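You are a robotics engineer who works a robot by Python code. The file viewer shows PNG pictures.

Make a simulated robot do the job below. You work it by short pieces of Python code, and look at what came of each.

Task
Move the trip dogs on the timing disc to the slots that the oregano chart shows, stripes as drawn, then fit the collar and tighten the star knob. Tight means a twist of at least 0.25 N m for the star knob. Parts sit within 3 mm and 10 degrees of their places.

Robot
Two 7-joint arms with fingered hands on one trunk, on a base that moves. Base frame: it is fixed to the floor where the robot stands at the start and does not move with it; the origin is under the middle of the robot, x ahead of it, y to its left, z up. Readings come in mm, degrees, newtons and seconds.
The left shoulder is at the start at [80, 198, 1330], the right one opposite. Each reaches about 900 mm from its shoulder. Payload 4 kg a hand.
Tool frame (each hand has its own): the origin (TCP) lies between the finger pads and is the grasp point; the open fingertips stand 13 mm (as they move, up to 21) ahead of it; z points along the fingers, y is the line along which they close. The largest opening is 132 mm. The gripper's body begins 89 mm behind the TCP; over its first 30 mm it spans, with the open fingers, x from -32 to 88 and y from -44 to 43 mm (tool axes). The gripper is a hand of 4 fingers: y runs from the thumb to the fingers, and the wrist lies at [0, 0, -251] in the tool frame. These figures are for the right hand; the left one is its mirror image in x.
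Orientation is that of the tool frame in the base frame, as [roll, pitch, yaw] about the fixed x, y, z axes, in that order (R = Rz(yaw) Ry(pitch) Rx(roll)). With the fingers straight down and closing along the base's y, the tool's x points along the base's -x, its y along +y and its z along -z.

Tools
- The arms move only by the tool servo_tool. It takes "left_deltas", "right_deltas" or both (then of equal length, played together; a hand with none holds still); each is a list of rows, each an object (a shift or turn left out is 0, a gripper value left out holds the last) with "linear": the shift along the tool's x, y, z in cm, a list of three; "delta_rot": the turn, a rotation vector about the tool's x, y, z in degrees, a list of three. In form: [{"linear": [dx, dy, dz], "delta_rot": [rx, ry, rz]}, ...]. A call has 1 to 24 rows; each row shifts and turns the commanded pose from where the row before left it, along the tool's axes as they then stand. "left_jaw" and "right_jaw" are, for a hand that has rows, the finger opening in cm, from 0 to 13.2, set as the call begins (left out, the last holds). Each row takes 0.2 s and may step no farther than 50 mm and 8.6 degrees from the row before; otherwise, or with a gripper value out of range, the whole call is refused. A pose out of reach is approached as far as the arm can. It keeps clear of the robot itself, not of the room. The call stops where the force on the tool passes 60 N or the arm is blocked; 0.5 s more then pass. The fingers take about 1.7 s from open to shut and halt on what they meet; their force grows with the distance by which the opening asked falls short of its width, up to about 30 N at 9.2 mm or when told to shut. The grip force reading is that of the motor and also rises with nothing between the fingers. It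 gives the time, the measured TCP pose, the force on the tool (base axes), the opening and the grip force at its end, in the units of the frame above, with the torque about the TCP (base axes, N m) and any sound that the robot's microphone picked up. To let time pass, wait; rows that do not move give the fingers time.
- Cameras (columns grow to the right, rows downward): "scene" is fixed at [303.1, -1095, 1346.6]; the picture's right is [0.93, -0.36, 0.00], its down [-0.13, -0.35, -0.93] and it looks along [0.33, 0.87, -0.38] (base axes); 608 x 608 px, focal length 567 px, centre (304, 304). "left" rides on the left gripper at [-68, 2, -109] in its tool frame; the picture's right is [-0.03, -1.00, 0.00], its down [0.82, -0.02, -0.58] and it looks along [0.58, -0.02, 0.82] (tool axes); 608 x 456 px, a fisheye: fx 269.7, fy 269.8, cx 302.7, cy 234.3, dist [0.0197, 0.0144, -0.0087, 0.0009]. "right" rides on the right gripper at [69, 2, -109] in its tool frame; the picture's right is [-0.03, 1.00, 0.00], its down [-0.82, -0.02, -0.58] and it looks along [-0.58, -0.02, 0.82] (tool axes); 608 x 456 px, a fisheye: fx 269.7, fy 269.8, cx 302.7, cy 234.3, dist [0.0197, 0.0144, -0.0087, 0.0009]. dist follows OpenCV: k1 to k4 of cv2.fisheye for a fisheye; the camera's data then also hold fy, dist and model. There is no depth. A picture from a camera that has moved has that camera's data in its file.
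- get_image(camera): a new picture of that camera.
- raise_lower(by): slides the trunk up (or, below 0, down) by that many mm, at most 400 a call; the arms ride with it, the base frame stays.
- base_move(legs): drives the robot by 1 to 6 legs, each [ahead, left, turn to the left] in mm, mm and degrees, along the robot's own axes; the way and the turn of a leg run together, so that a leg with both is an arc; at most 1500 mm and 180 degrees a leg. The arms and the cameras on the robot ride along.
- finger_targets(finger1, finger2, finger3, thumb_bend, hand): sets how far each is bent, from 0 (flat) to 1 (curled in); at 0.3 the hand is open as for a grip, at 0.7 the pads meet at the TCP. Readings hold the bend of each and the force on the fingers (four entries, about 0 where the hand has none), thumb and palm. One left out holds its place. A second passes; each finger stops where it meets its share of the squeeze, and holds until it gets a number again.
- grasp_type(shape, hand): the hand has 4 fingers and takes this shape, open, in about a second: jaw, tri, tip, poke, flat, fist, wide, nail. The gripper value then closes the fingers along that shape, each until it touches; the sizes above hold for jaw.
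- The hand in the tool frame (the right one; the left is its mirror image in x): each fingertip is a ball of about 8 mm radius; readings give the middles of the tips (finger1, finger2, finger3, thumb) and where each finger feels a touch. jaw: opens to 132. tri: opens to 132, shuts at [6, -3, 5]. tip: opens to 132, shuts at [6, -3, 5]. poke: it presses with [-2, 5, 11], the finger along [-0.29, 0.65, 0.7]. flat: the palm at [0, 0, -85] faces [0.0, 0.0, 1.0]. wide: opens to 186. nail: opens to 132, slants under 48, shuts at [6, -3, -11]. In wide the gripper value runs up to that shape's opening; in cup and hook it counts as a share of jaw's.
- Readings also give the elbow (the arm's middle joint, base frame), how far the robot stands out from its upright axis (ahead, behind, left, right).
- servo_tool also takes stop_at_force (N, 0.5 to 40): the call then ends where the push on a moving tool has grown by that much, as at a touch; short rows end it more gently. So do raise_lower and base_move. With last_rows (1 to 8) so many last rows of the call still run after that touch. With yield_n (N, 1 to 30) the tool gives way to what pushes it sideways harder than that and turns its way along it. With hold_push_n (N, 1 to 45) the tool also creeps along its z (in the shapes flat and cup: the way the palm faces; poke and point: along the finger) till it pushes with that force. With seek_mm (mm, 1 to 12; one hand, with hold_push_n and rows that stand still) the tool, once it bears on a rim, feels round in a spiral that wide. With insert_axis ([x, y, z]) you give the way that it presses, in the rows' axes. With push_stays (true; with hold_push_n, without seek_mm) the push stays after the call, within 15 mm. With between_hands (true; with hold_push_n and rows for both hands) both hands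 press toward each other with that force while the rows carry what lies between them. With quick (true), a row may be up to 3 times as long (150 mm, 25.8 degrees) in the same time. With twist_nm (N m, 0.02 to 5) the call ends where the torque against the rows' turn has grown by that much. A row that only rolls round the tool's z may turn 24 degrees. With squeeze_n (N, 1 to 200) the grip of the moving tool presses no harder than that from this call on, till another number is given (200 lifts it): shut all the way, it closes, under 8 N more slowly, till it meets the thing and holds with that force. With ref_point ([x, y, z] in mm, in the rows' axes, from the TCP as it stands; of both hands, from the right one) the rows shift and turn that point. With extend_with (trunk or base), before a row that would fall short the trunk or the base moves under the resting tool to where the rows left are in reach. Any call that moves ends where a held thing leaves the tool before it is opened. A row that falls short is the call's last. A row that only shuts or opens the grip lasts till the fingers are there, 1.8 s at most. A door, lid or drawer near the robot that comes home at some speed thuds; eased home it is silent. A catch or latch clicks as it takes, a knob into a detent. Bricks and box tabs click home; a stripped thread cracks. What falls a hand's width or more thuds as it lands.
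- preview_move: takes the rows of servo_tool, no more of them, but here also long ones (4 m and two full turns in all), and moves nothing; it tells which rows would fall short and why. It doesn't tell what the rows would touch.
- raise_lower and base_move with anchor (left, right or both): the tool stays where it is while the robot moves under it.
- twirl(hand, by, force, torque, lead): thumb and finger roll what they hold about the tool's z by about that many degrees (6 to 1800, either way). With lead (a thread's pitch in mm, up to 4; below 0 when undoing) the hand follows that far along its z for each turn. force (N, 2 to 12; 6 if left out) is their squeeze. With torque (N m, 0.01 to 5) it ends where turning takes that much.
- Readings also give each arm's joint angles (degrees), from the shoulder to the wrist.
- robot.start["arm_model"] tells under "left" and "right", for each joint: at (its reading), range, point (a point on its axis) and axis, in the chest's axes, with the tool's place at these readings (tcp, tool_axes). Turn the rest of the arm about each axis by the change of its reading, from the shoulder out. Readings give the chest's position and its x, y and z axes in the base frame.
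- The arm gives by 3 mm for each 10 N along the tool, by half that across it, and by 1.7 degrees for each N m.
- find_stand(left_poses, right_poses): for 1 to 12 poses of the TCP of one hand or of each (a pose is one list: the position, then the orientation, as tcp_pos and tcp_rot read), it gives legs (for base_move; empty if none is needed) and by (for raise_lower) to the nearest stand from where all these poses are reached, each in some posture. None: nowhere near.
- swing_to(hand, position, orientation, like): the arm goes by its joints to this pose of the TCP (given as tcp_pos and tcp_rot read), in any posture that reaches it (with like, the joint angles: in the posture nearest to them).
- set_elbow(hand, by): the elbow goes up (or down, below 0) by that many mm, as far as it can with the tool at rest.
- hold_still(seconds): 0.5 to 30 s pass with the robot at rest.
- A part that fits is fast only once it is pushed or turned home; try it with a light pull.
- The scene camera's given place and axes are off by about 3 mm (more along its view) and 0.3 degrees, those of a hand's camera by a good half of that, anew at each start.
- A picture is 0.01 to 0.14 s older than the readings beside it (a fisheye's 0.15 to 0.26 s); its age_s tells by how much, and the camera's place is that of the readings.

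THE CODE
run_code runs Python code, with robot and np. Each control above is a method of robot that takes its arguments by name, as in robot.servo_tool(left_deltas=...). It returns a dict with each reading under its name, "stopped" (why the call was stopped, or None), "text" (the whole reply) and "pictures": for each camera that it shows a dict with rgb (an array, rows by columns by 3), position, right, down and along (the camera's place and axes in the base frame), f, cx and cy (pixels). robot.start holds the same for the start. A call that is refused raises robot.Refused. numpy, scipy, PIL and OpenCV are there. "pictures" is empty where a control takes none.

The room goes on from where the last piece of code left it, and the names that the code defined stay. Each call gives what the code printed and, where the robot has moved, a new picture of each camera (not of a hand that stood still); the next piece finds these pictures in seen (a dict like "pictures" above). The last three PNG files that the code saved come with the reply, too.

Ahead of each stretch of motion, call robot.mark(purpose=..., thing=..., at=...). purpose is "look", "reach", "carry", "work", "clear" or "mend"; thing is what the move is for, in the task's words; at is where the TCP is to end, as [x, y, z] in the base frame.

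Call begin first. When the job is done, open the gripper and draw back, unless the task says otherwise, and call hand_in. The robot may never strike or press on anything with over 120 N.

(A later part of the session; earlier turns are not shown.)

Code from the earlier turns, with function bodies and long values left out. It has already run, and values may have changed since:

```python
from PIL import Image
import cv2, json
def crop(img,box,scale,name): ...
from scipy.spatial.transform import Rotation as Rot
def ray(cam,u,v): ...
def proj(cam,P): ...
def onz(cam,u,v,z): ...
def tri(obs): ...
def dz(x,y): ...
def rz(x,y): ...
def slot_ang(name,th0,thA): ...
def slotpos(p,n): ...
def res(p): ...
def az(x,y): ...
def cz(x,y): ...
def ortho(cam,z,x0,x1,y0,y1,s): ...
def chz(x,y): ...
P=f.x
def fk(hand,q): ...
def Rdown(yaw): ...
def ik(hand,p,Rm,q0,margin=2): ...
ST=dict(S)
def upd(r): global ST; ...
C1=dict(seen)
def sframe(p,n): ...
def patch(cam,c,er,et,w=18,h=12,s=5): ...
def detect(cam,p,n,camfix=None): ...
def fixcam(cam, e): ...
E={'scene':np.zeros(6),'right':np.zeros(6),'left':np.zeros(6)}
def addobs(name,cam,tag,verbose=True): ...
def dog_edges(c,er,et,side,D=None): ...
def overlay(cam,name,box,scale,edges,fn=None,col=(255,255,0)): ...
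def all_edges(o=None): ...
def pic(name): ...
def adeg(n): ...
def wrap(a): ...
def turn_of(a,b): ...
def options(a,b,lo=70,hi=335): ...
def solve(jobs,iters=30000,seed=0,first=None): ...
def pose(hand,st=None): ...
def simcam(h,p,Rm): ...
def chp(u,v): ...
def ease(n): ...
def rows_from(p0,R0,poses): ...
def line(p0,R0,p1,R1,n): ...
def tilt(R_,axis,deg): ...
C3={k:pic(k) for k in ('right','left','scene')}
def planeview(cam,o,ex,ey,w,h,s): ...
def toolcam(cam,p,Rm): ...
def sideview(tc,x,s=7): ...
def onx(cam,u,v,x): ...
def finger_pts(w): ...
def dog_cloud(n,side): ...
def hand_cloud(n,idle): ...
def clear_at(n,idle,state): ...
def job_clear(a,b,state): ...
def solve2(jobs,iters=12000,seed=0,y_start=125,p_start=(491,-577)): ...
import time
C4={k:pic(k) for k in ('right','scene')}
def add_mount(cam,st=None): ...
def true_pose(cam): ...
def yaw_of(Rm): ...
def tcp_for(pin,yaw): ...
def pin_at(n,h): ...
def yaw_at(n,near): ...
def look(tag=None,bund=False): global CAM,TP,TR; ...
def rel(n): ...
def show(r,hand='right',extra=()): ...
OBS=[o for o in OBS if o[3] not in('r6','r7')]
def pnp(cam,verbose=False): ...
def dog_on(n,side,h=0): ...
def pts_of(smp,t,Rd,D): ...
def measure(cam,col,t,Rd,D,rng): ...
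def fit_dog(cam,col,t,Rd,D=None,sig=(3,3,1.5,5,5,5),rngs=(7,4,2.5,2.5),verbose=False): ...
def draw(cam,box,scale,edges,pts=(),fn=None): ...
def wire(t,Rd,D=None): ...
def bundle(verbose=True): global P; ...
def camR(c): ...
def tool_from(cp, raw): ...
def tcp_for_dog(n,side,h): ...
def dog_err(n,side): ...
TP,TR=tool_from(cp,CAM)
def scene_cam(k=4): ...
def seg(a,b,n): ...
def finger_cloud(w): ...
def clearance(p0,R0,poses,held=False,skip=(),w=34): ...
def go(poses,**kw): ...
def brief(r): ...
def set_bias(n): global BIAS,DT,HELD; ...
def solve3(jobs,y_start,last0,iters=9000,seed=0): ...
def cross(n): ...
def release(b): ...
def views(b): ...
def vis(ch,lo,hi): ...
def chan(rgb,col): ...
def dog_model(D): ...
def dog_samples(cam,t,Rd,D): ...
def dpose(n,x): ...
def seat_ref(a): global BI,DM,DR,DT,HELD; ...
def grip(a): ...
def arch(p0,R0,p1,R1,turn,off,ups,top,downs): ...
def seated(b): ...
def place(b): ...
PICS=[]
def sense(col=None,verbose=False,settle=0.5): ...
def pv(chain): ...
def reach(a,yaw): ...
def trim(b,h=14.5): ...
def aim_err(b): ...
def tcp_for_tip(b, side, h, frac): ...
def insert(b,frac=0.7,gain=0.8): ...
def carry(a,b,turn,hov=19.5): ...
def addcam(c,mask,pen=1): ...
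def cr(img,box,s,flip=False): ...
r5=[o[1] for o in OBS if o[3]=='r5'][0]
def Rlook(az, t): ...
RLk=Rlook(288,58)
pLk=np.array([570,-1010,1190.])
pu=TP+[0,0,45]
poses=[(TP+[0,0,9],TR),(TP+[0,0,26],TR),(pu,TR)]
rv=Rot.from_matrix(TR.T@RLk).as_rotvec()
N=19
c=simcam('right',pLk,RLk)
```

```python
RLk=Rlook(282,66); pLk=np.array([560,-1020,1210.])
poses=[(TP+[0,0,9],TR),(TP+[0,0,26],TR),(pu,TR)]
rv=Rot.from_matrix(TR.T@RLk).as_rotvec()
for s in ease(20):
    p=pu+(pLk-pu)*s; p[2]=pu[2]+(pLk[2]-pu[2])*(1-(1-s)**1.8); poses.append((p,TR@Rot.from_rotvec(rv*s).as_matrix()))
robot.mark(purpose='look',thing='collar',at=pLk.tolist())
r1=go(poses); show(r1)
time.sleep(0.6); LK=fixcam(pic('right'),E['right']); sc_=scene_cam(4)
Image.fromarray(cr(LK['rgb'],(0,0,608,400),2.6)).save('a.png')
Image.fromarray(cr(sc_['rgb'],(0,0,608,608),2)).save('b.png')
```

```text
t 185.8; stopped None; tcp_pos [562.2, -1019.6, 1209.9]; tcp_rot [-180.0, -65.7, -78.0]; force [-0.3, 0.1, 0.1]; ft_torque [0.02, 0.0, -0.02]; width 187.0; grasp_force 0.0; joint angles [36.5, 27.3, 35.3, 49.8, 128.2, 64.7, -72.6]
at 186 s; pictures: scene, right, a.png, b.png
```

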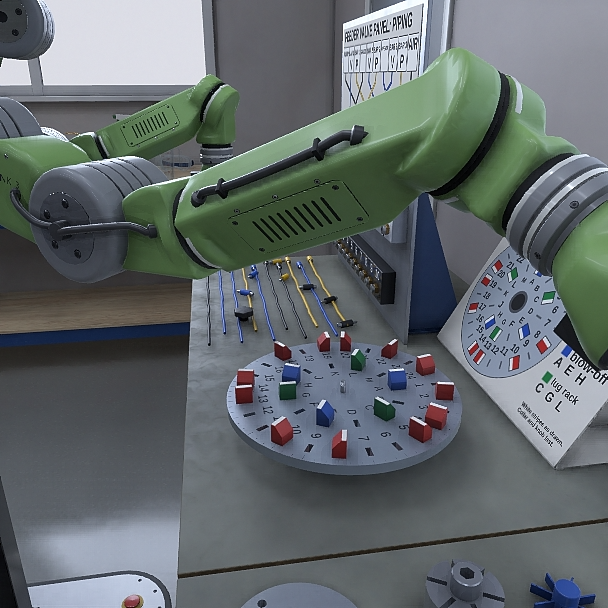

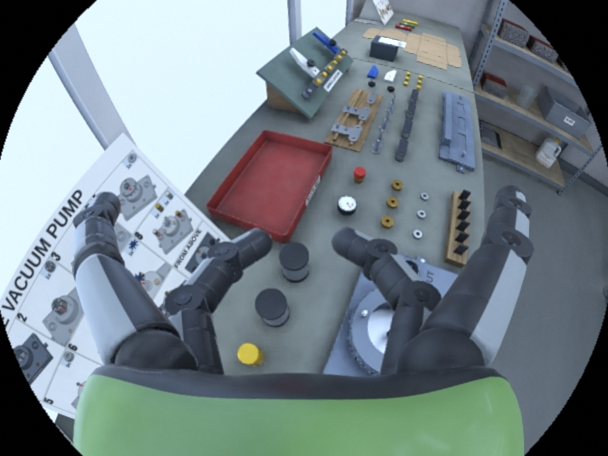

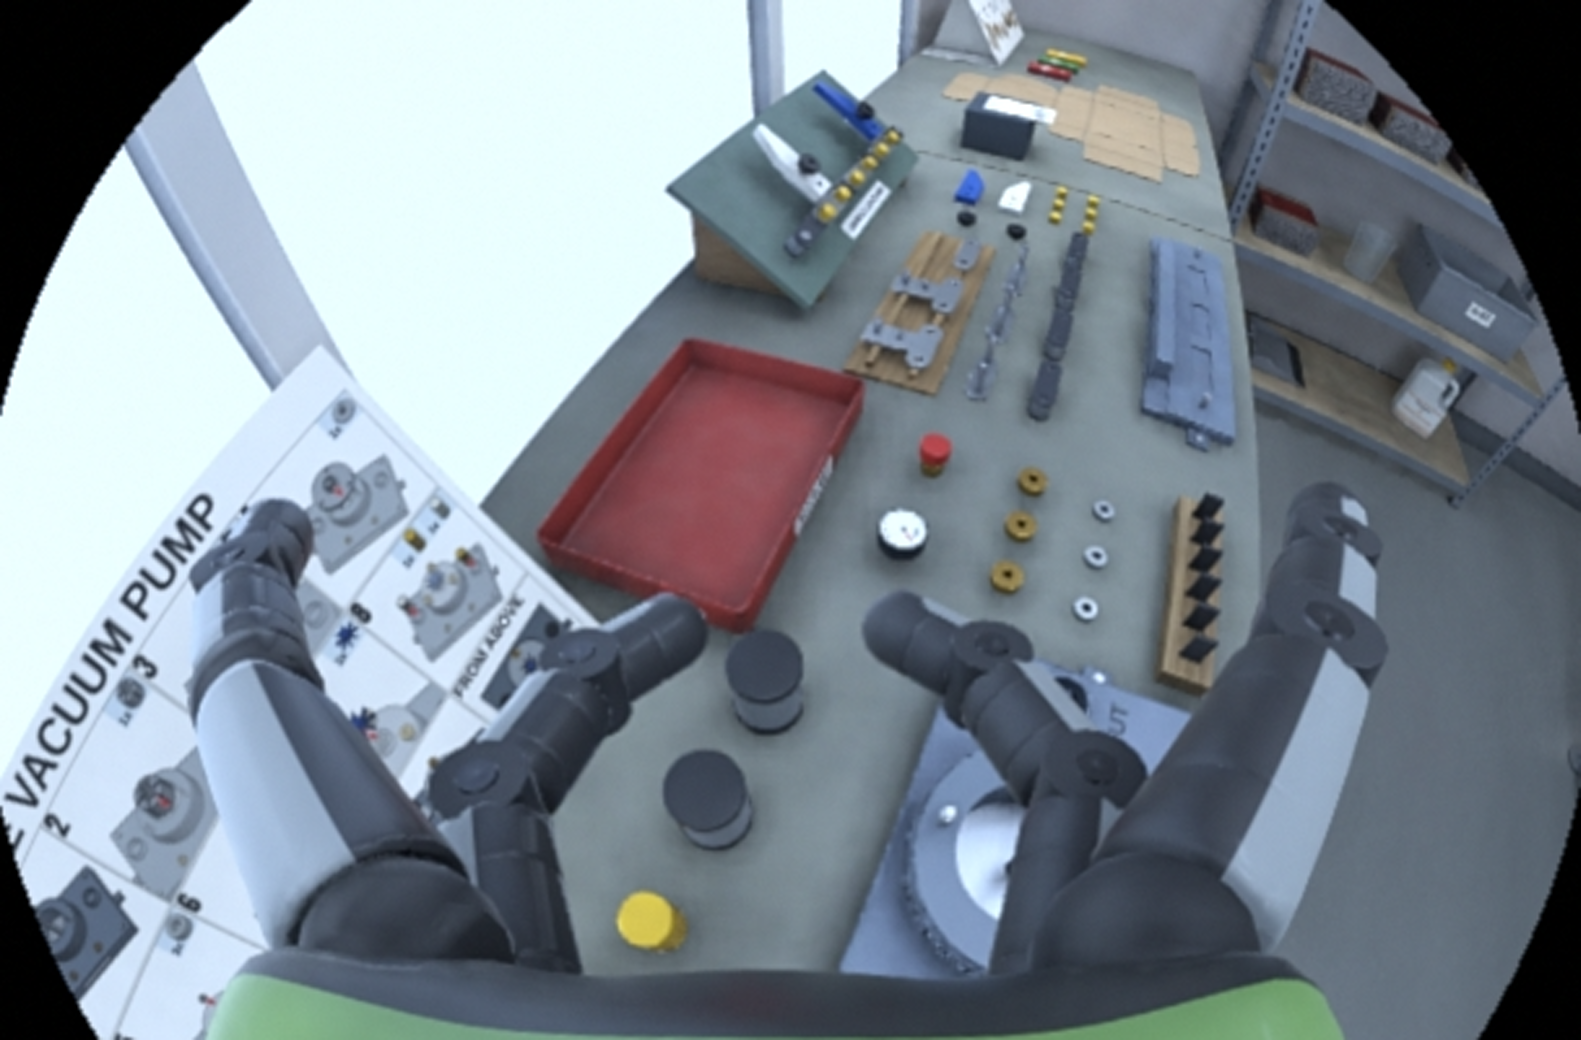

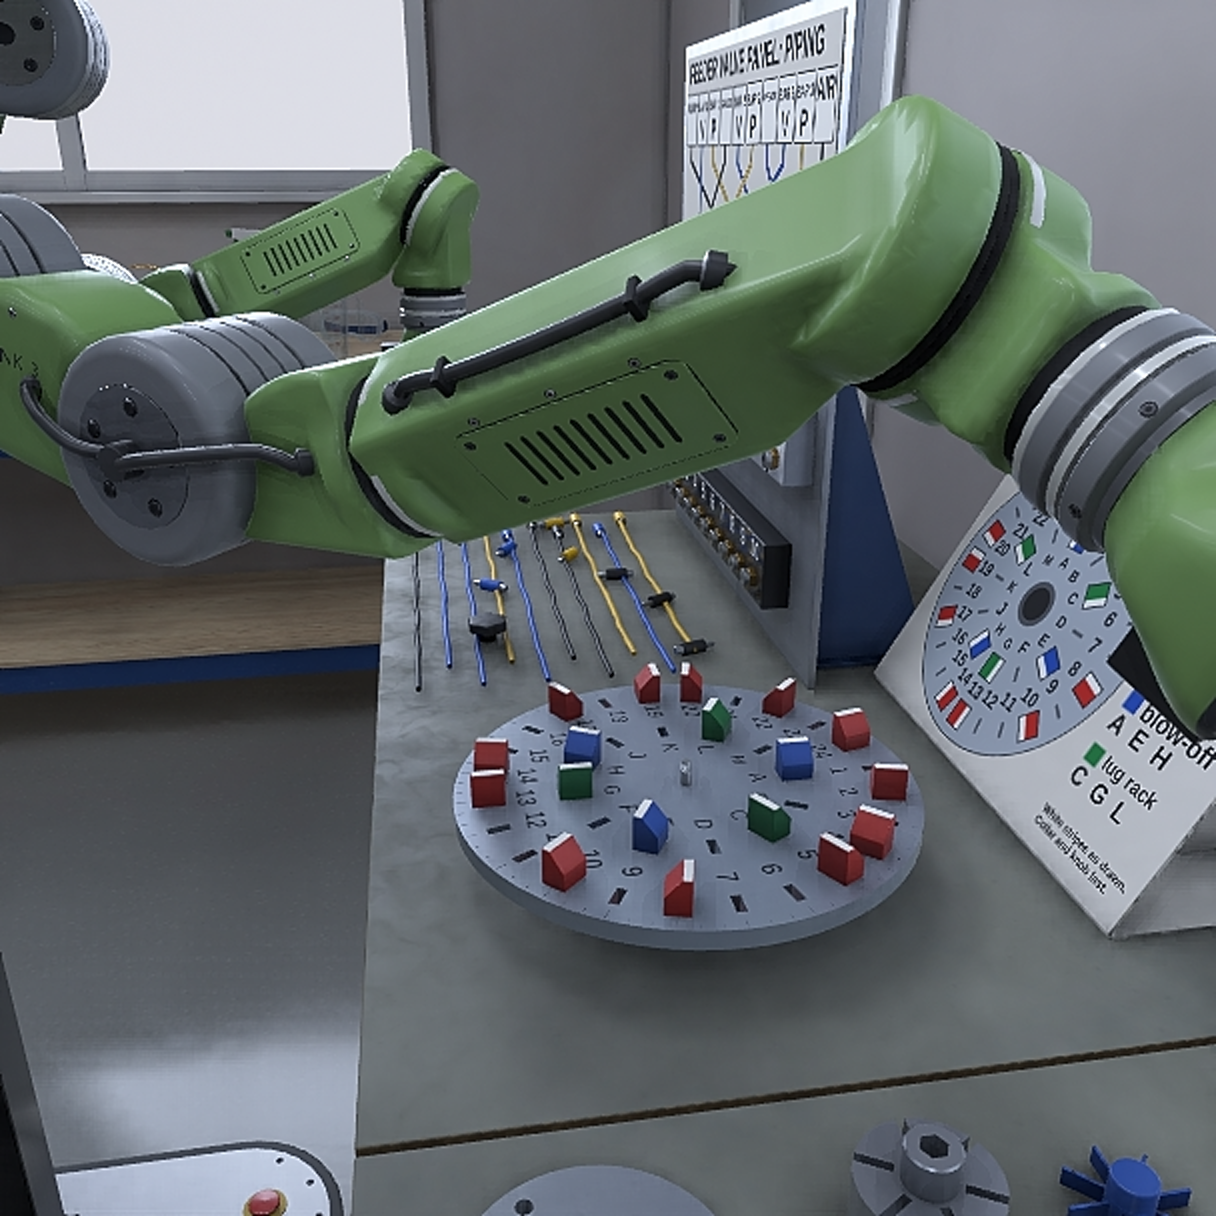

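```python
sc_=scene_cam(10)
def enh(im,lo,hi): return np.clip((im.astype(float)-lo)/(hi-lo)*255,0,255).astype(np.uint8)
Image.fromarray(enh(cr(sc_['rgb'],(215,420,480,520),5.5),40,130)).save('a.png')
Image.fromarray(enh(cr(sc_['rgb'],(290,225,480,355),7.5),10,160)).save('b.png')
ls=[pic('right') for _ in range(6)]; av=np.mean([a['rgb'] for a in ls],0).round().astype(np.uint8)
Image.fromarray(cr(av,(300,0,490,190),7)).save('c.png')
```

```text
at 186 s; pictures: a.png, b.png, c.png
```

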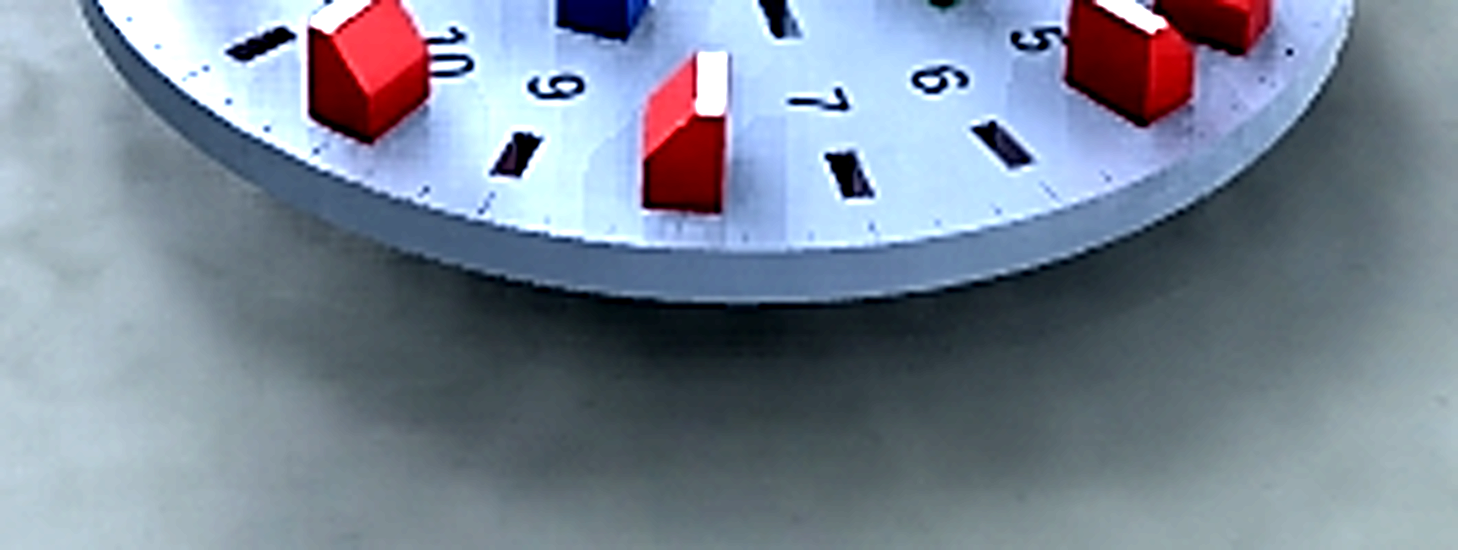

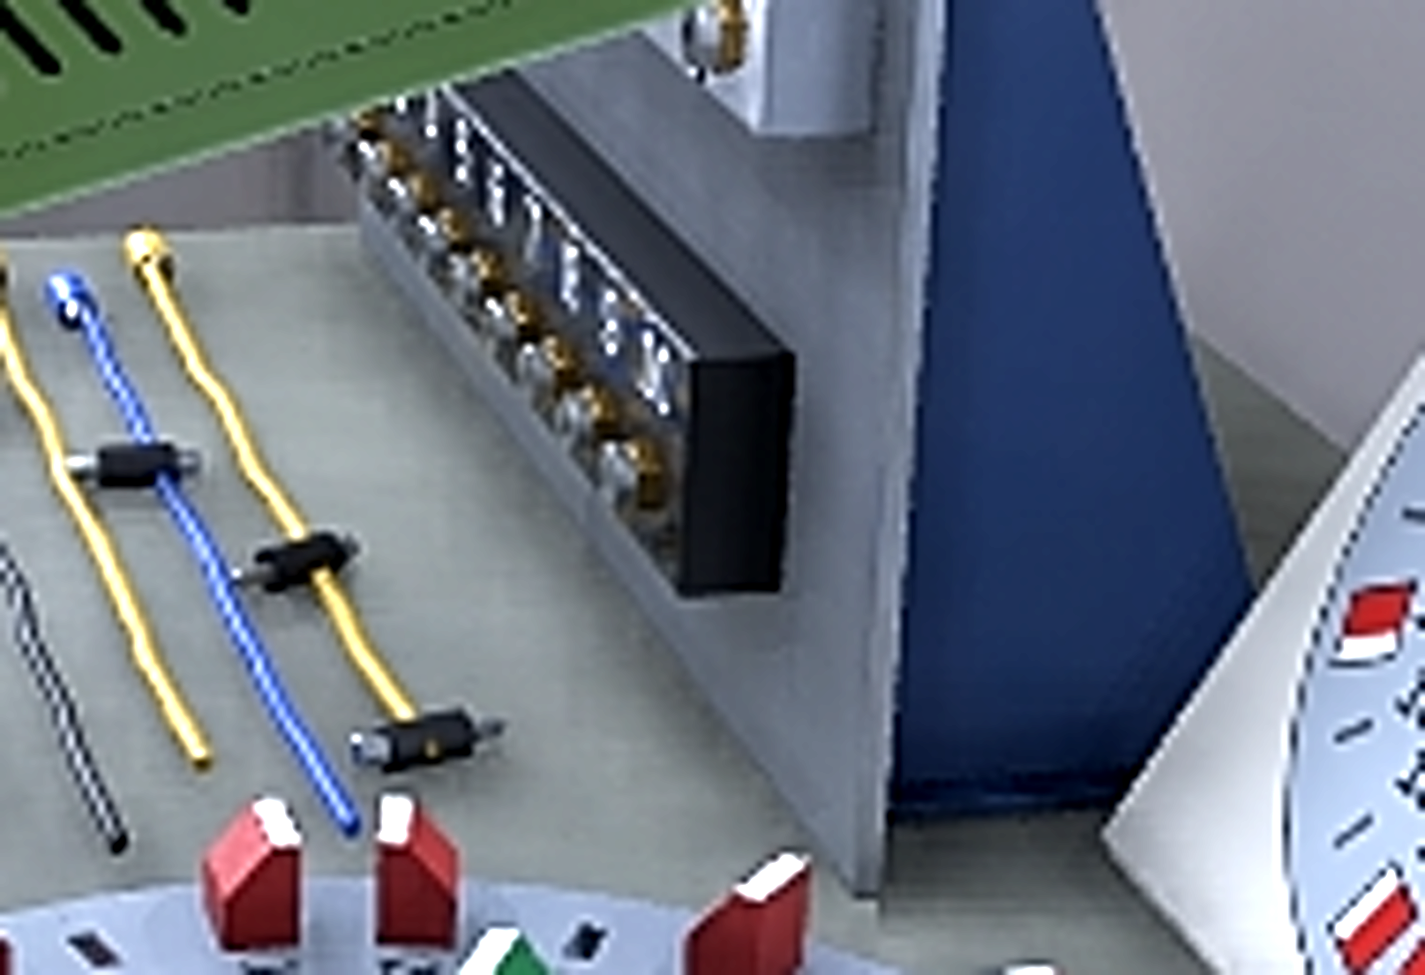

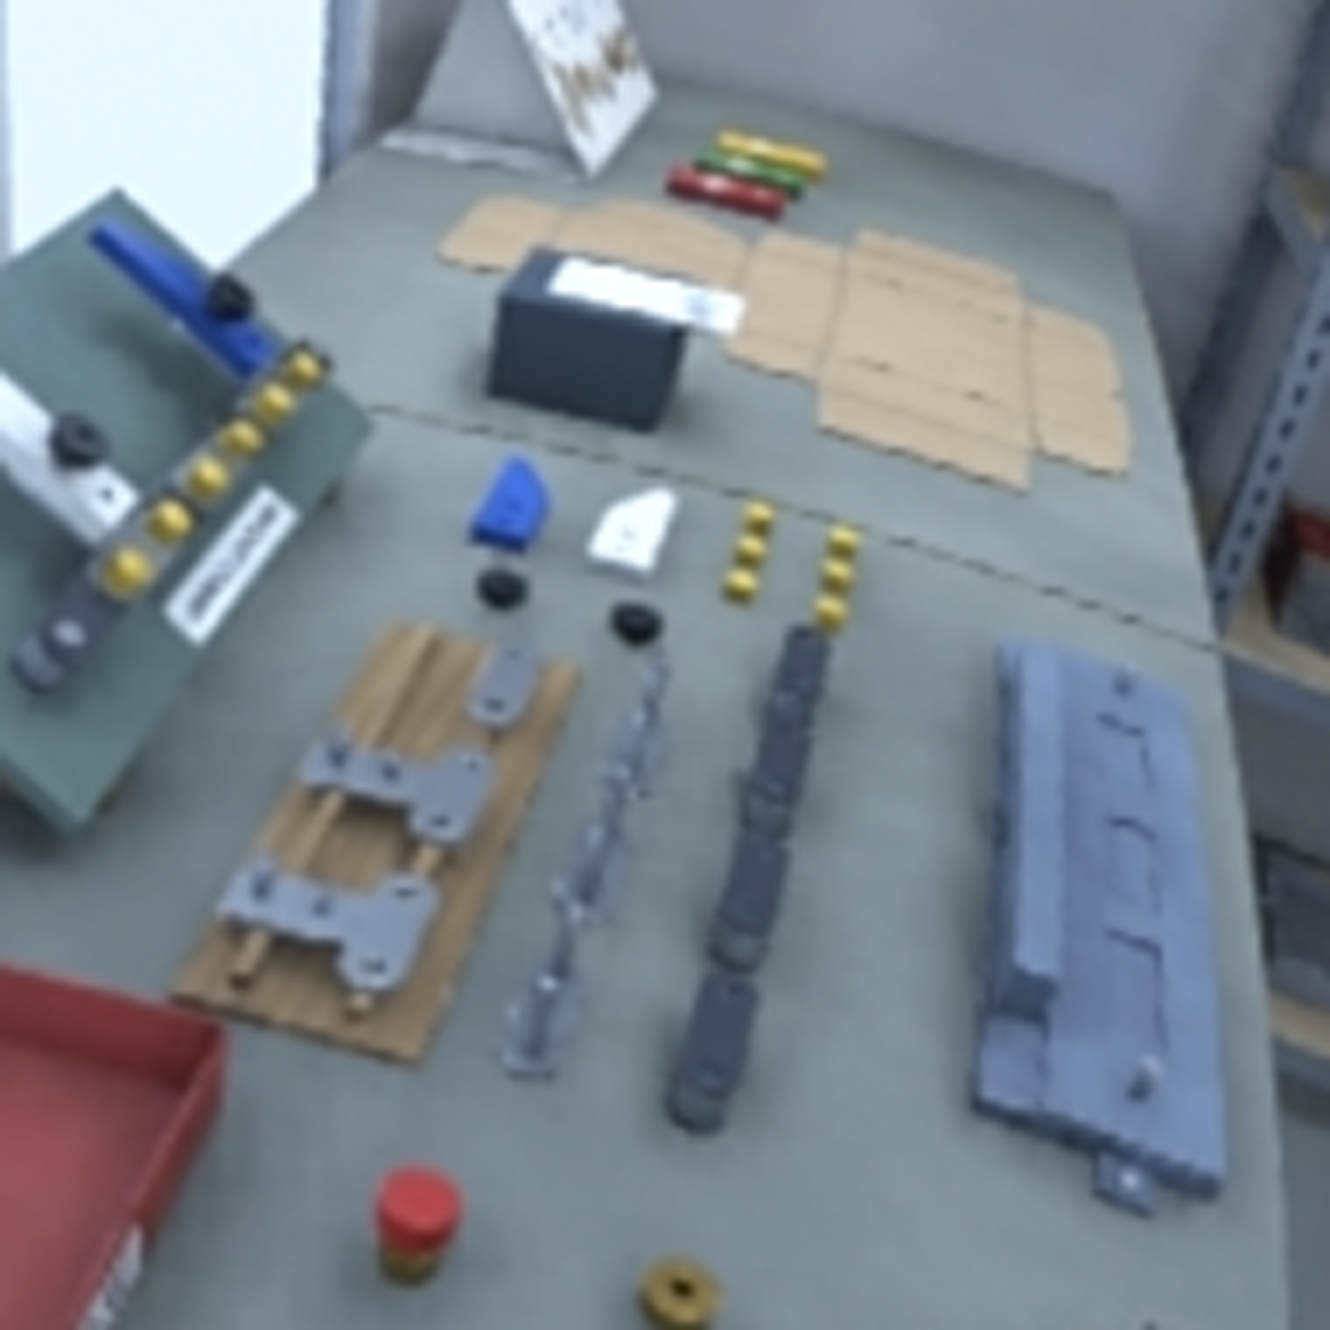

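```python
cp_=np.array(ST['chest position']); ca=np.array(ST['chest axes']); print(cp_,ca)
def to_chest(p,Rm): return ca.T@(np.array(p)-cp_),ca.T@Rm
q=np.array(ST['right_joint angles']); p,Rm,pts=fk('right',q); print(cp_+ca@p,ST['right_tcp_pos'])
for tgt,y in(((480,-620,950),260),((450,-600,930),260),((430,-600,900),240)):
    qq,e=ik('right',*to_chest(tgt,Rdown(y)),np.array([15,-25,65,65,131,132,-70.]))
    pts=[cp_+ca@a for a in fk('right',qq)[2]]
    print(tgt,qq,round(e,1),[(proj(sc_,a).round().tolist(),int(55*567/((a-sc_['position'])@sc_['along']))) for a in pts[2:6]])
for uv in((207,193),(205,165),(0,198),(122,181),(70,186)): print(uv,onz(sc_,*uv,900))
```

```text
[ 109.5 -190.5 1426.3] [[ 1.  -0.2 -0. ]
 [ 0.2  1.   0. ]
 [ 0.  -0.   1. ]]
[ 838.  -790.9 1215.6] [562.2, -1019.6, 1209.9]
(480, -620, 950) [ 55.4 -27.7  65.4  65.  133.4 129.3 -81. ] 0.0 [([-42.0, 140.0], 47), ([59.0, 244.0], 47), ([133.0, 266.0], 50), ([303.0, 246.0], 59)]
(450, -600, 930) [ 56.6 -34.8  63.7  71.6 135.7 125.6 -79.9] 0.0 [([-53.0, 130.0], 47), ([36.0, 248.0], 46), ([106.0, 273.0], 49), ([266.0, 264.0], 57)]
(430, -600, 900) [ 59.3 -34.6  57.2  74.6 138.8 120.4 -59.5] 0.0 [([-49.0, 130.0], 46), ([29.0, 256.0], 46), ([94.0, 288.0], 48), ([247.0, 296.0], 57)]
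(207, 193) [ 758.6 1229.8  900. ]
(205, 165) [ 912.5 2016.2  900. ]
(0, 198) [ -26.5 1423.3  900. ]
(122, 181) [ 454.3 1655.3  900. ]
(70, 186) [ 231.6 1605.2  900. ]
at 186 s; pictures: none, as the robot has not moved
```

```python
ca=np.array(ST['chest axes']).T
print(cp_+ca@p,ST['right_tcp_pos'])
for tgt,y in(((480,-620,950),260),((450,-600,930),260),((470,-560,975),260)):
    qq,e=ik('right',*to_chest(tgt,Rdown(y)),np.array([15,-25,65,65,131,132,-70.]))
    pts=[cp_+ca@a for a in fk('right',qq)[2]]
    print(tgt,qq,round(e,1),[(proj(sc_,a).round().tolist(),int(55*567/((a-sc_['position'])@sc_['along']))) for a in pts[2:6]])
lf=[pic('left') for _ in range(4)]; av=np.mean([a['rgb'] for a in lf],0).round().astype(np.uint8)
Image.fromarray(enh(cr(av,(0,0,608,456),2.5),0,170)).save('a.png')
```

```text
[  560.9 -1018.6  1211.5] [562.2, -1019.6, 1209.9]
(480, -620, 950) [ 22.9 -16.8  60.4  59.1 133.7 129.  -70.2] 0.0 [([-114.0, 160.0], 52), ([21.0, 257.0], 51), ([111.0, 277.0], 53), ([303.0, 246.0], 59)]
(450, -600, 930) [ 22.9 -24.8  60.4  65.5 135.5 126.1 -68.4] 0.0 [([-133.0, 151.0], 52), ([-6.0, 265.0], 50), ([81.0, 286.0], 52), ([266.0, 264.0], 57)]
(470, -560, 975) [ 15.8 -27.7  67.8  66.8 128.9 136.  -67.9] 0.0 [([-148.0, 148.0], 53), ([-4.0, 250.0], 50), ([89.0, 259.0], 51), ([272.0, 207.0], 55)]
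at 186 s; pictures: a.png
```

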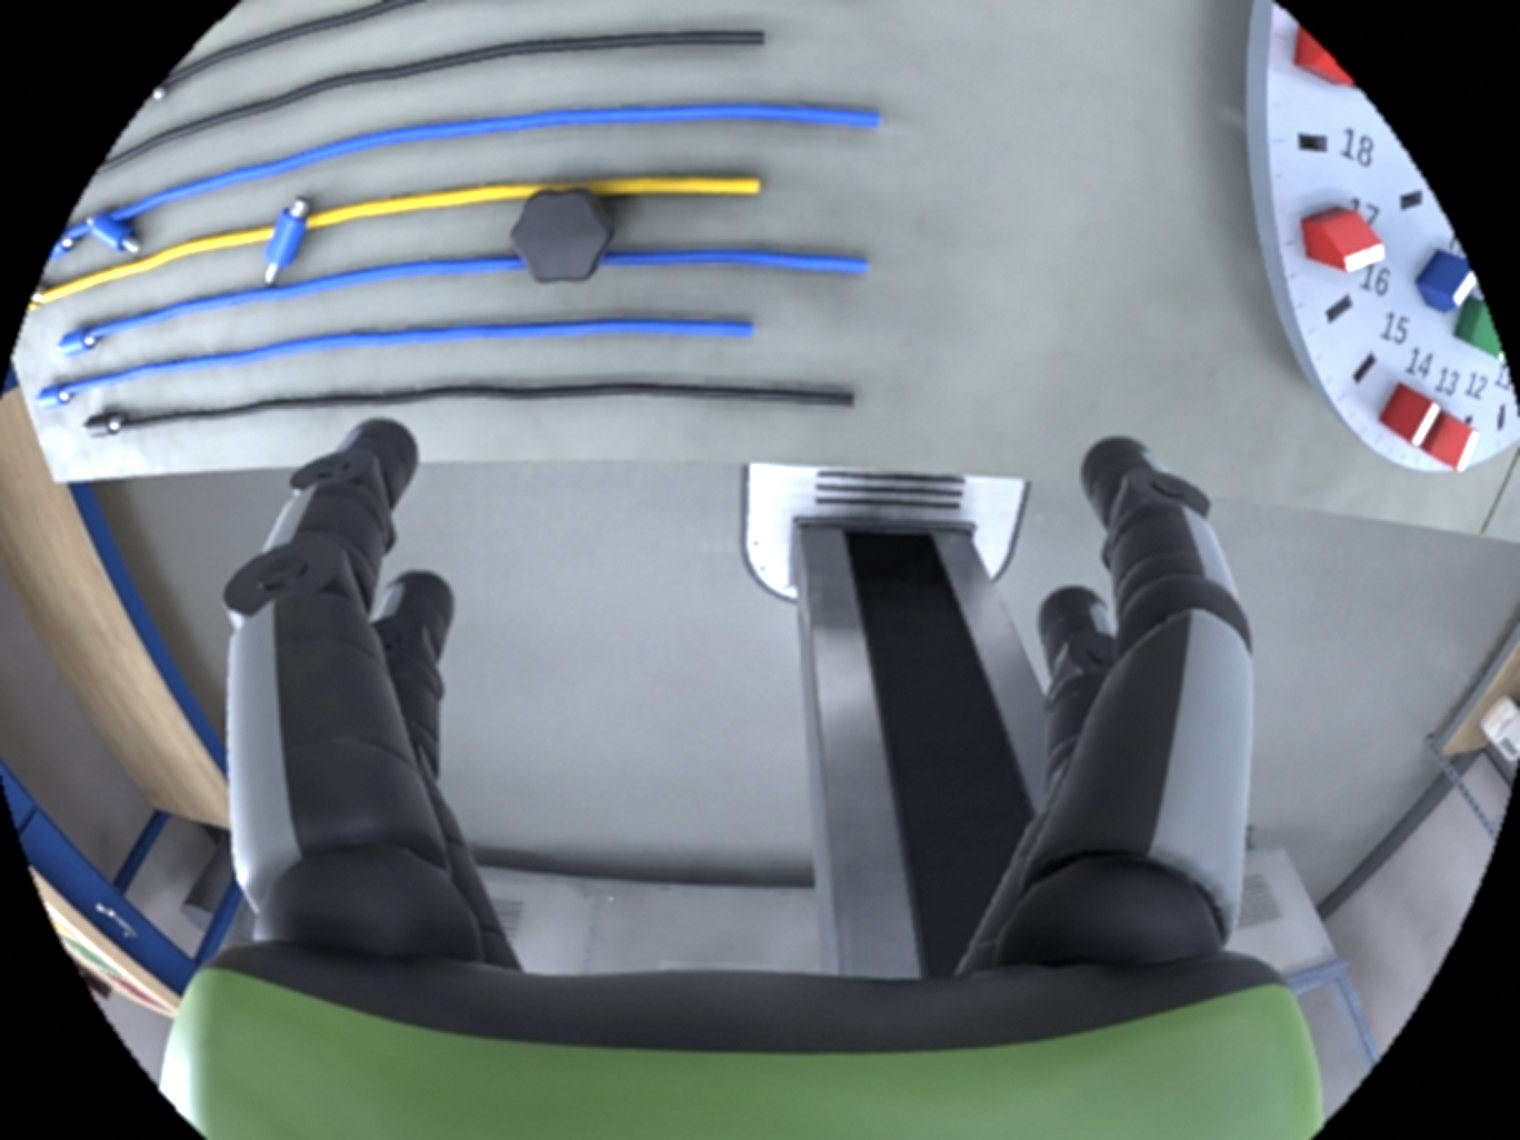

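```python
CAM=pic('right'); TP,TR=true_pose(CAM)
pB=np.array([405,-585,895.]); RB=Rlook(210,-52); print(RB[:,2],RB[:,0])
rv=Rot.from_matrix(TR.T@RB).as_rotvec(); print(np.degrees(np.linalg.norm(rv))); poses=[]
for s in ease(19):
    p=TP+(pB-TP)*(1-(1-s)**1.3); p[2]=TP[2]+(pB[2]-TP[2])*s**1.7; poses.append((p,TR@Rot.from_rotvec(rv*s).as_matrix()))
rows=rows_from(TP,TR,poses); print(max(np.linalg.norm(r['linear']) for r in rows),max(np.linalg.norm(r['delta_rot']) for r in rows))
for p,Rm in poses[6::2]: print(p,'cam',p+Rm@[69,0,-109],'tips',p+Rm@[18,102,-12],p+Rm@[18,-98,-12])
print(robot.preview_move(right_deltas=rows)['text'])
c=simcam('right',pB,RB); print(c['position'],[proj(c,P[:3]*[1,1,0]+[150*np.cos(a),150*np.sin(a),855]).round().tolist() for a in np.radians([30,120,210,300])])
```

```text
[ 0.7  0.4 -0.6] [-0.5 -0.3 -0.8]
130.44992976434781
3.3040468496066455 7.207178440019234
[ 492.7 -829.  1154.6] cam [ 448.5 -837.2 1275.5] tips [ 390.1 -819.3 1138.8] [ 575.3 -857.7 1203.9]
[ 473.5 -775.5 1122.5] cam [ 416.4 -804.8 1234.4] tips [ 374.1 -753.1 1100.4] [ 548.1 -821.6 1171.3]
[ 455.5 -725.4 1084.6] cam [ 385.1 -772.1 1182.1] tips [ 360.8 -689.6 1059.5] [ 521.1 -787.5 1128.4]
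[ 438.8 -679.1 1041.3] cam [ 355.4 -738.4 1119.8] tips [ 350.2 -630.1 1016.6] [ 494.8 -754.9 1075.9]
[ 423.9 -637.6  992.9] cam [ 328.7 -704.1 1049.1] tips [ 342.1 -576.5  971.9] [ 470.3 -723.9 1014.8]
[ 411.4 -602.9  939.6] cam [ 306.3 -670.4  971.5] tips [ 337.  -531.3  925.5] [ 448.8 -695.8  946. ]
[ 405. -585.  895.] cam [ 293.8 -649.2  907.7] tips [ 336.2 -506.9  888.2] [ 436.2 -680.1  888.2]
right hand would fall short: row 16, 17, 18, 19 (row 16: joint 5 at its end (1 is at the shoulder); short by 17.0 mm and 4.0 degrees; another posture of the arm reaches the last pose; with extend_with the robot looks for a place from which the rows are in reach)
right fingertips at the last pose, as now bent (base frame): [[334.0, -504.0, 886.0], [406.0, -555.0, 903.0], [430.0, -596.0, 903.0], [436.0, -678.0, 885.0]]
[ 293.5 -648.9  910.3] [[319.0, 220.0], [422.0, 208.0], [335.0, 184.0], [222.0, 212.0]]
at 186 s; pictures: scene
```

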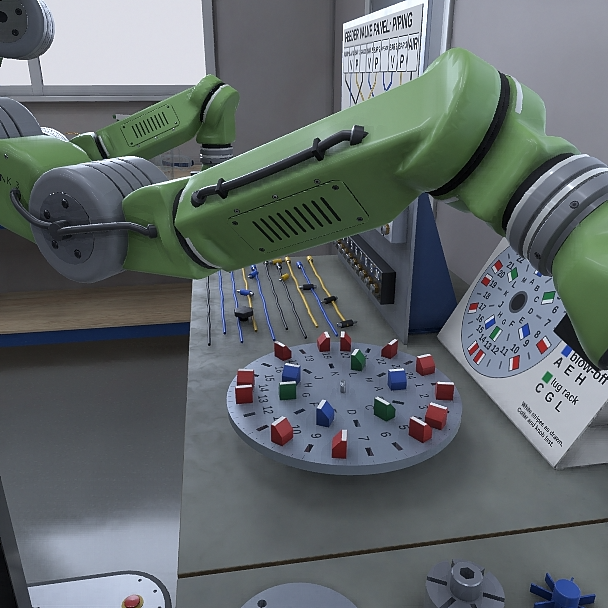

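```python
for pB,az,tl in(([405,-585,882.],210,-30),([400,-565,882.],200,-28),([400,-565,882.],200,-20)):
    pB=np.array(pB); RB=Rlook(az,tl)
    rv=Rot.from_matrix(TR.T@RB).as_rotvec(); poses=[]
    for s in ease(18):
        p=TP+(pB-TP)*(1-(1-s)**1.3); p[2]=TP[2]+(pB[2]-TP[2])*s**1.7; poses.append((p,TR@Rot.from_rotvec(rv*s).as_matrix()))
    rows=rows_from(TP,TR,poses); tx=robot.preview_move(right_deltas=rows)['text']; print(tx,max(np.linalg.norm(r['linear']) for r in rows))
    if 'every row' in tx: break
assert 'every row' in tx
robot.mark(purpose='look',thing='collar',at=pB.tolist())
r1=go(poses); show(r1)
time.sleep(0.6); LB=fixcam(pic('right'),E['right']); sc_=scene_cam(8)
Image.fromarray(enh(cr(LB['rgb'],(0,100,608,400),2.6,True),0,190)).save('a.png')
Image.fromarray(cr(sc_['rgb'],(0,130,220,215),7)).save('b.png')
```

```text
right hand would fall short: row 18 (row 18: joint 5 at its end (1 is at the shoulder); short by 20.0 mm and 4.0 degrees; another posture of the arm reaches the last pose; with extend_with the robot looks for a place from which the rows are in reach)
right fingertips at the last pose, as now bent (base frame): [[333.0, -504.0, 882.0], [408.0, -553.0, 884.0], [433.0, -595.0, 883.0], [435.0, -679.0, 880.0]] 3.545417530892448
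right hand would fall short: row 17, 18 (row 17: joint 5 at its end (1 is at the shoulder); short by 8.0 mm and 1.0 degrees; another posture of the arm reaches the last pose; with extend_with the robot looks for a place from which the rows are in reach)
right fingertips at the last pose, as now bent (base frame): [[343.0, -473.0, 883.0], [409.0, -535.0, 883.0], [425.0, -580.0, 882.0], [413.0, -663.0, 881.0]] 3.6497590002542832
every row is in reach
right fingertips at the last pose, as now bent (base frame): [[344.0, -473.0, 886.0], [409.0, -535.0, 881.0], [426.0, -580.0, 880.0], [413.0, -663.0, 884.0]] 3.649759000254283
t 189.9; stopped None; tcp_pos [399.9, -562.8, 879.1]; tcp_rot [-179.9, 20.0, -160.1]; force [-0.2, -0.1, -0.8]; ft_torque [0.04, 0.0, -0.02]; width 187.0; grasp_force 0.1; joint angles [37.7, -28.9, 27.1, 99.7, 163.1, 109.5, -12.5]
at 190 s; pictures: scene, right, a.png, b.png
```

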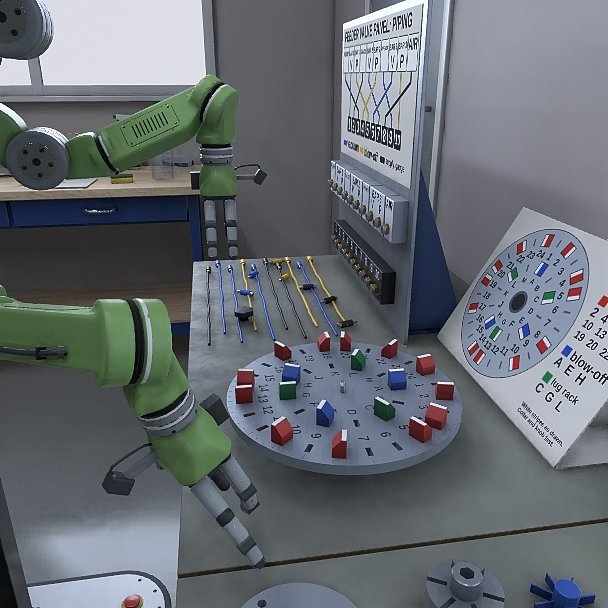

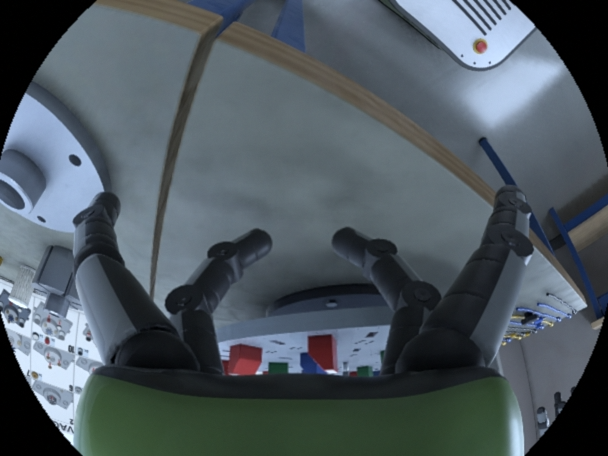

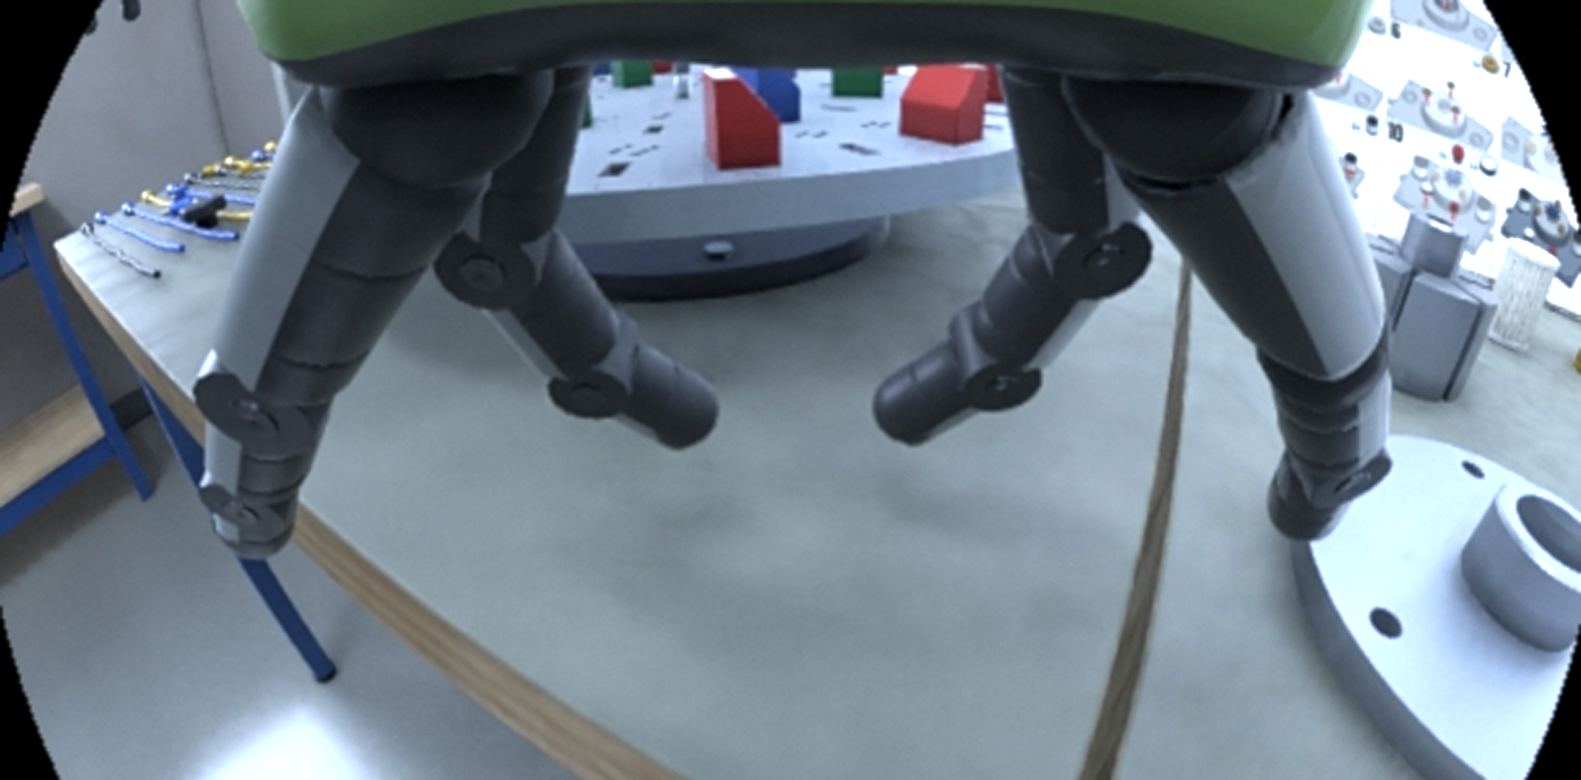

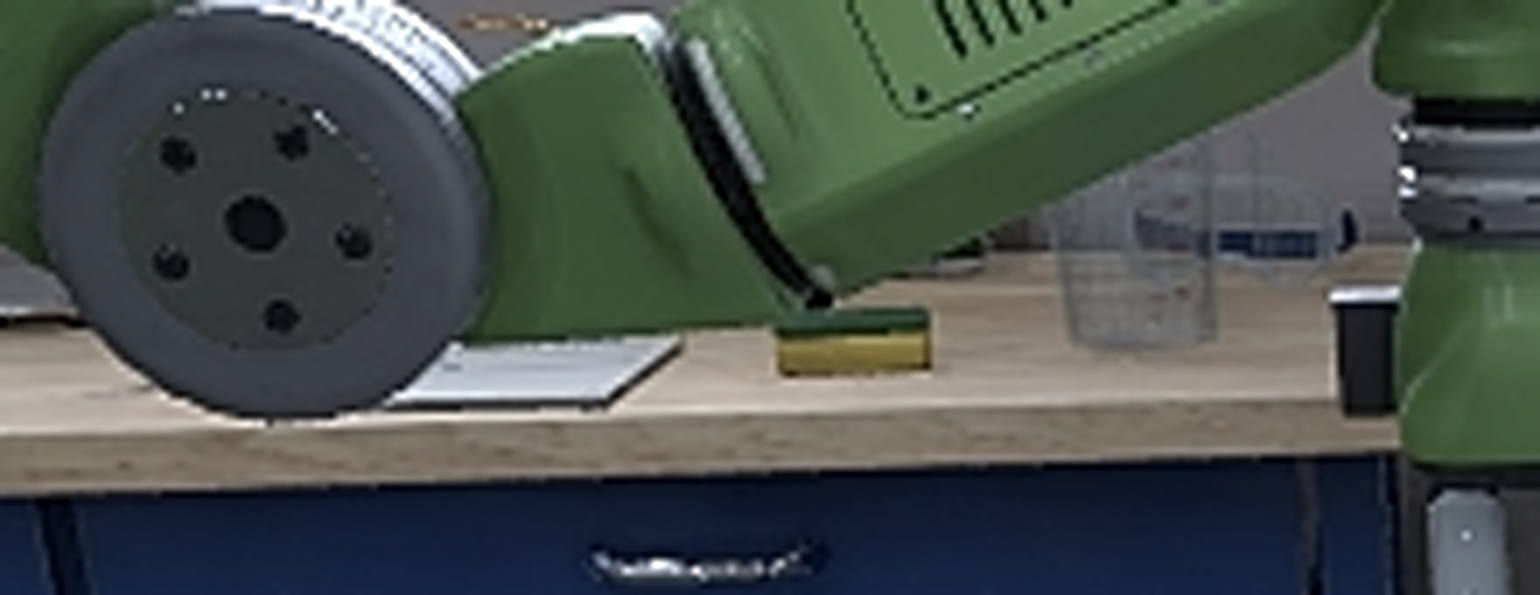

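```python
ls=[pic('right') for _ in range(8)]; av=np.mean([a['rgb'] for a in ls],0).round().astype(np.uint8)
a=enh(cr(sc_['rgb'],(226,298,262,330),20),0,130); b=enh(cr(av,(512,302,548,334),20,True),0,150)
Image.fromarray(np.hstack([a,b])).save('a.png')
a=enh(cr(sc_['rgb'],(315,362,371,410),13),60,190); b=enh(cr(CAM['rgb'] if False else PICS[31]['rgb'],(398,192,454,240),13),60,220)
Image.fromarray(np.hstack([a,b])).save('b.png')
Image.fromarray(enh(cr(av,(200,270,420,345),7,True),0,150)).save('c.png')
```

```text
at 190 s; pictures: a.png, b.png, c.png
```

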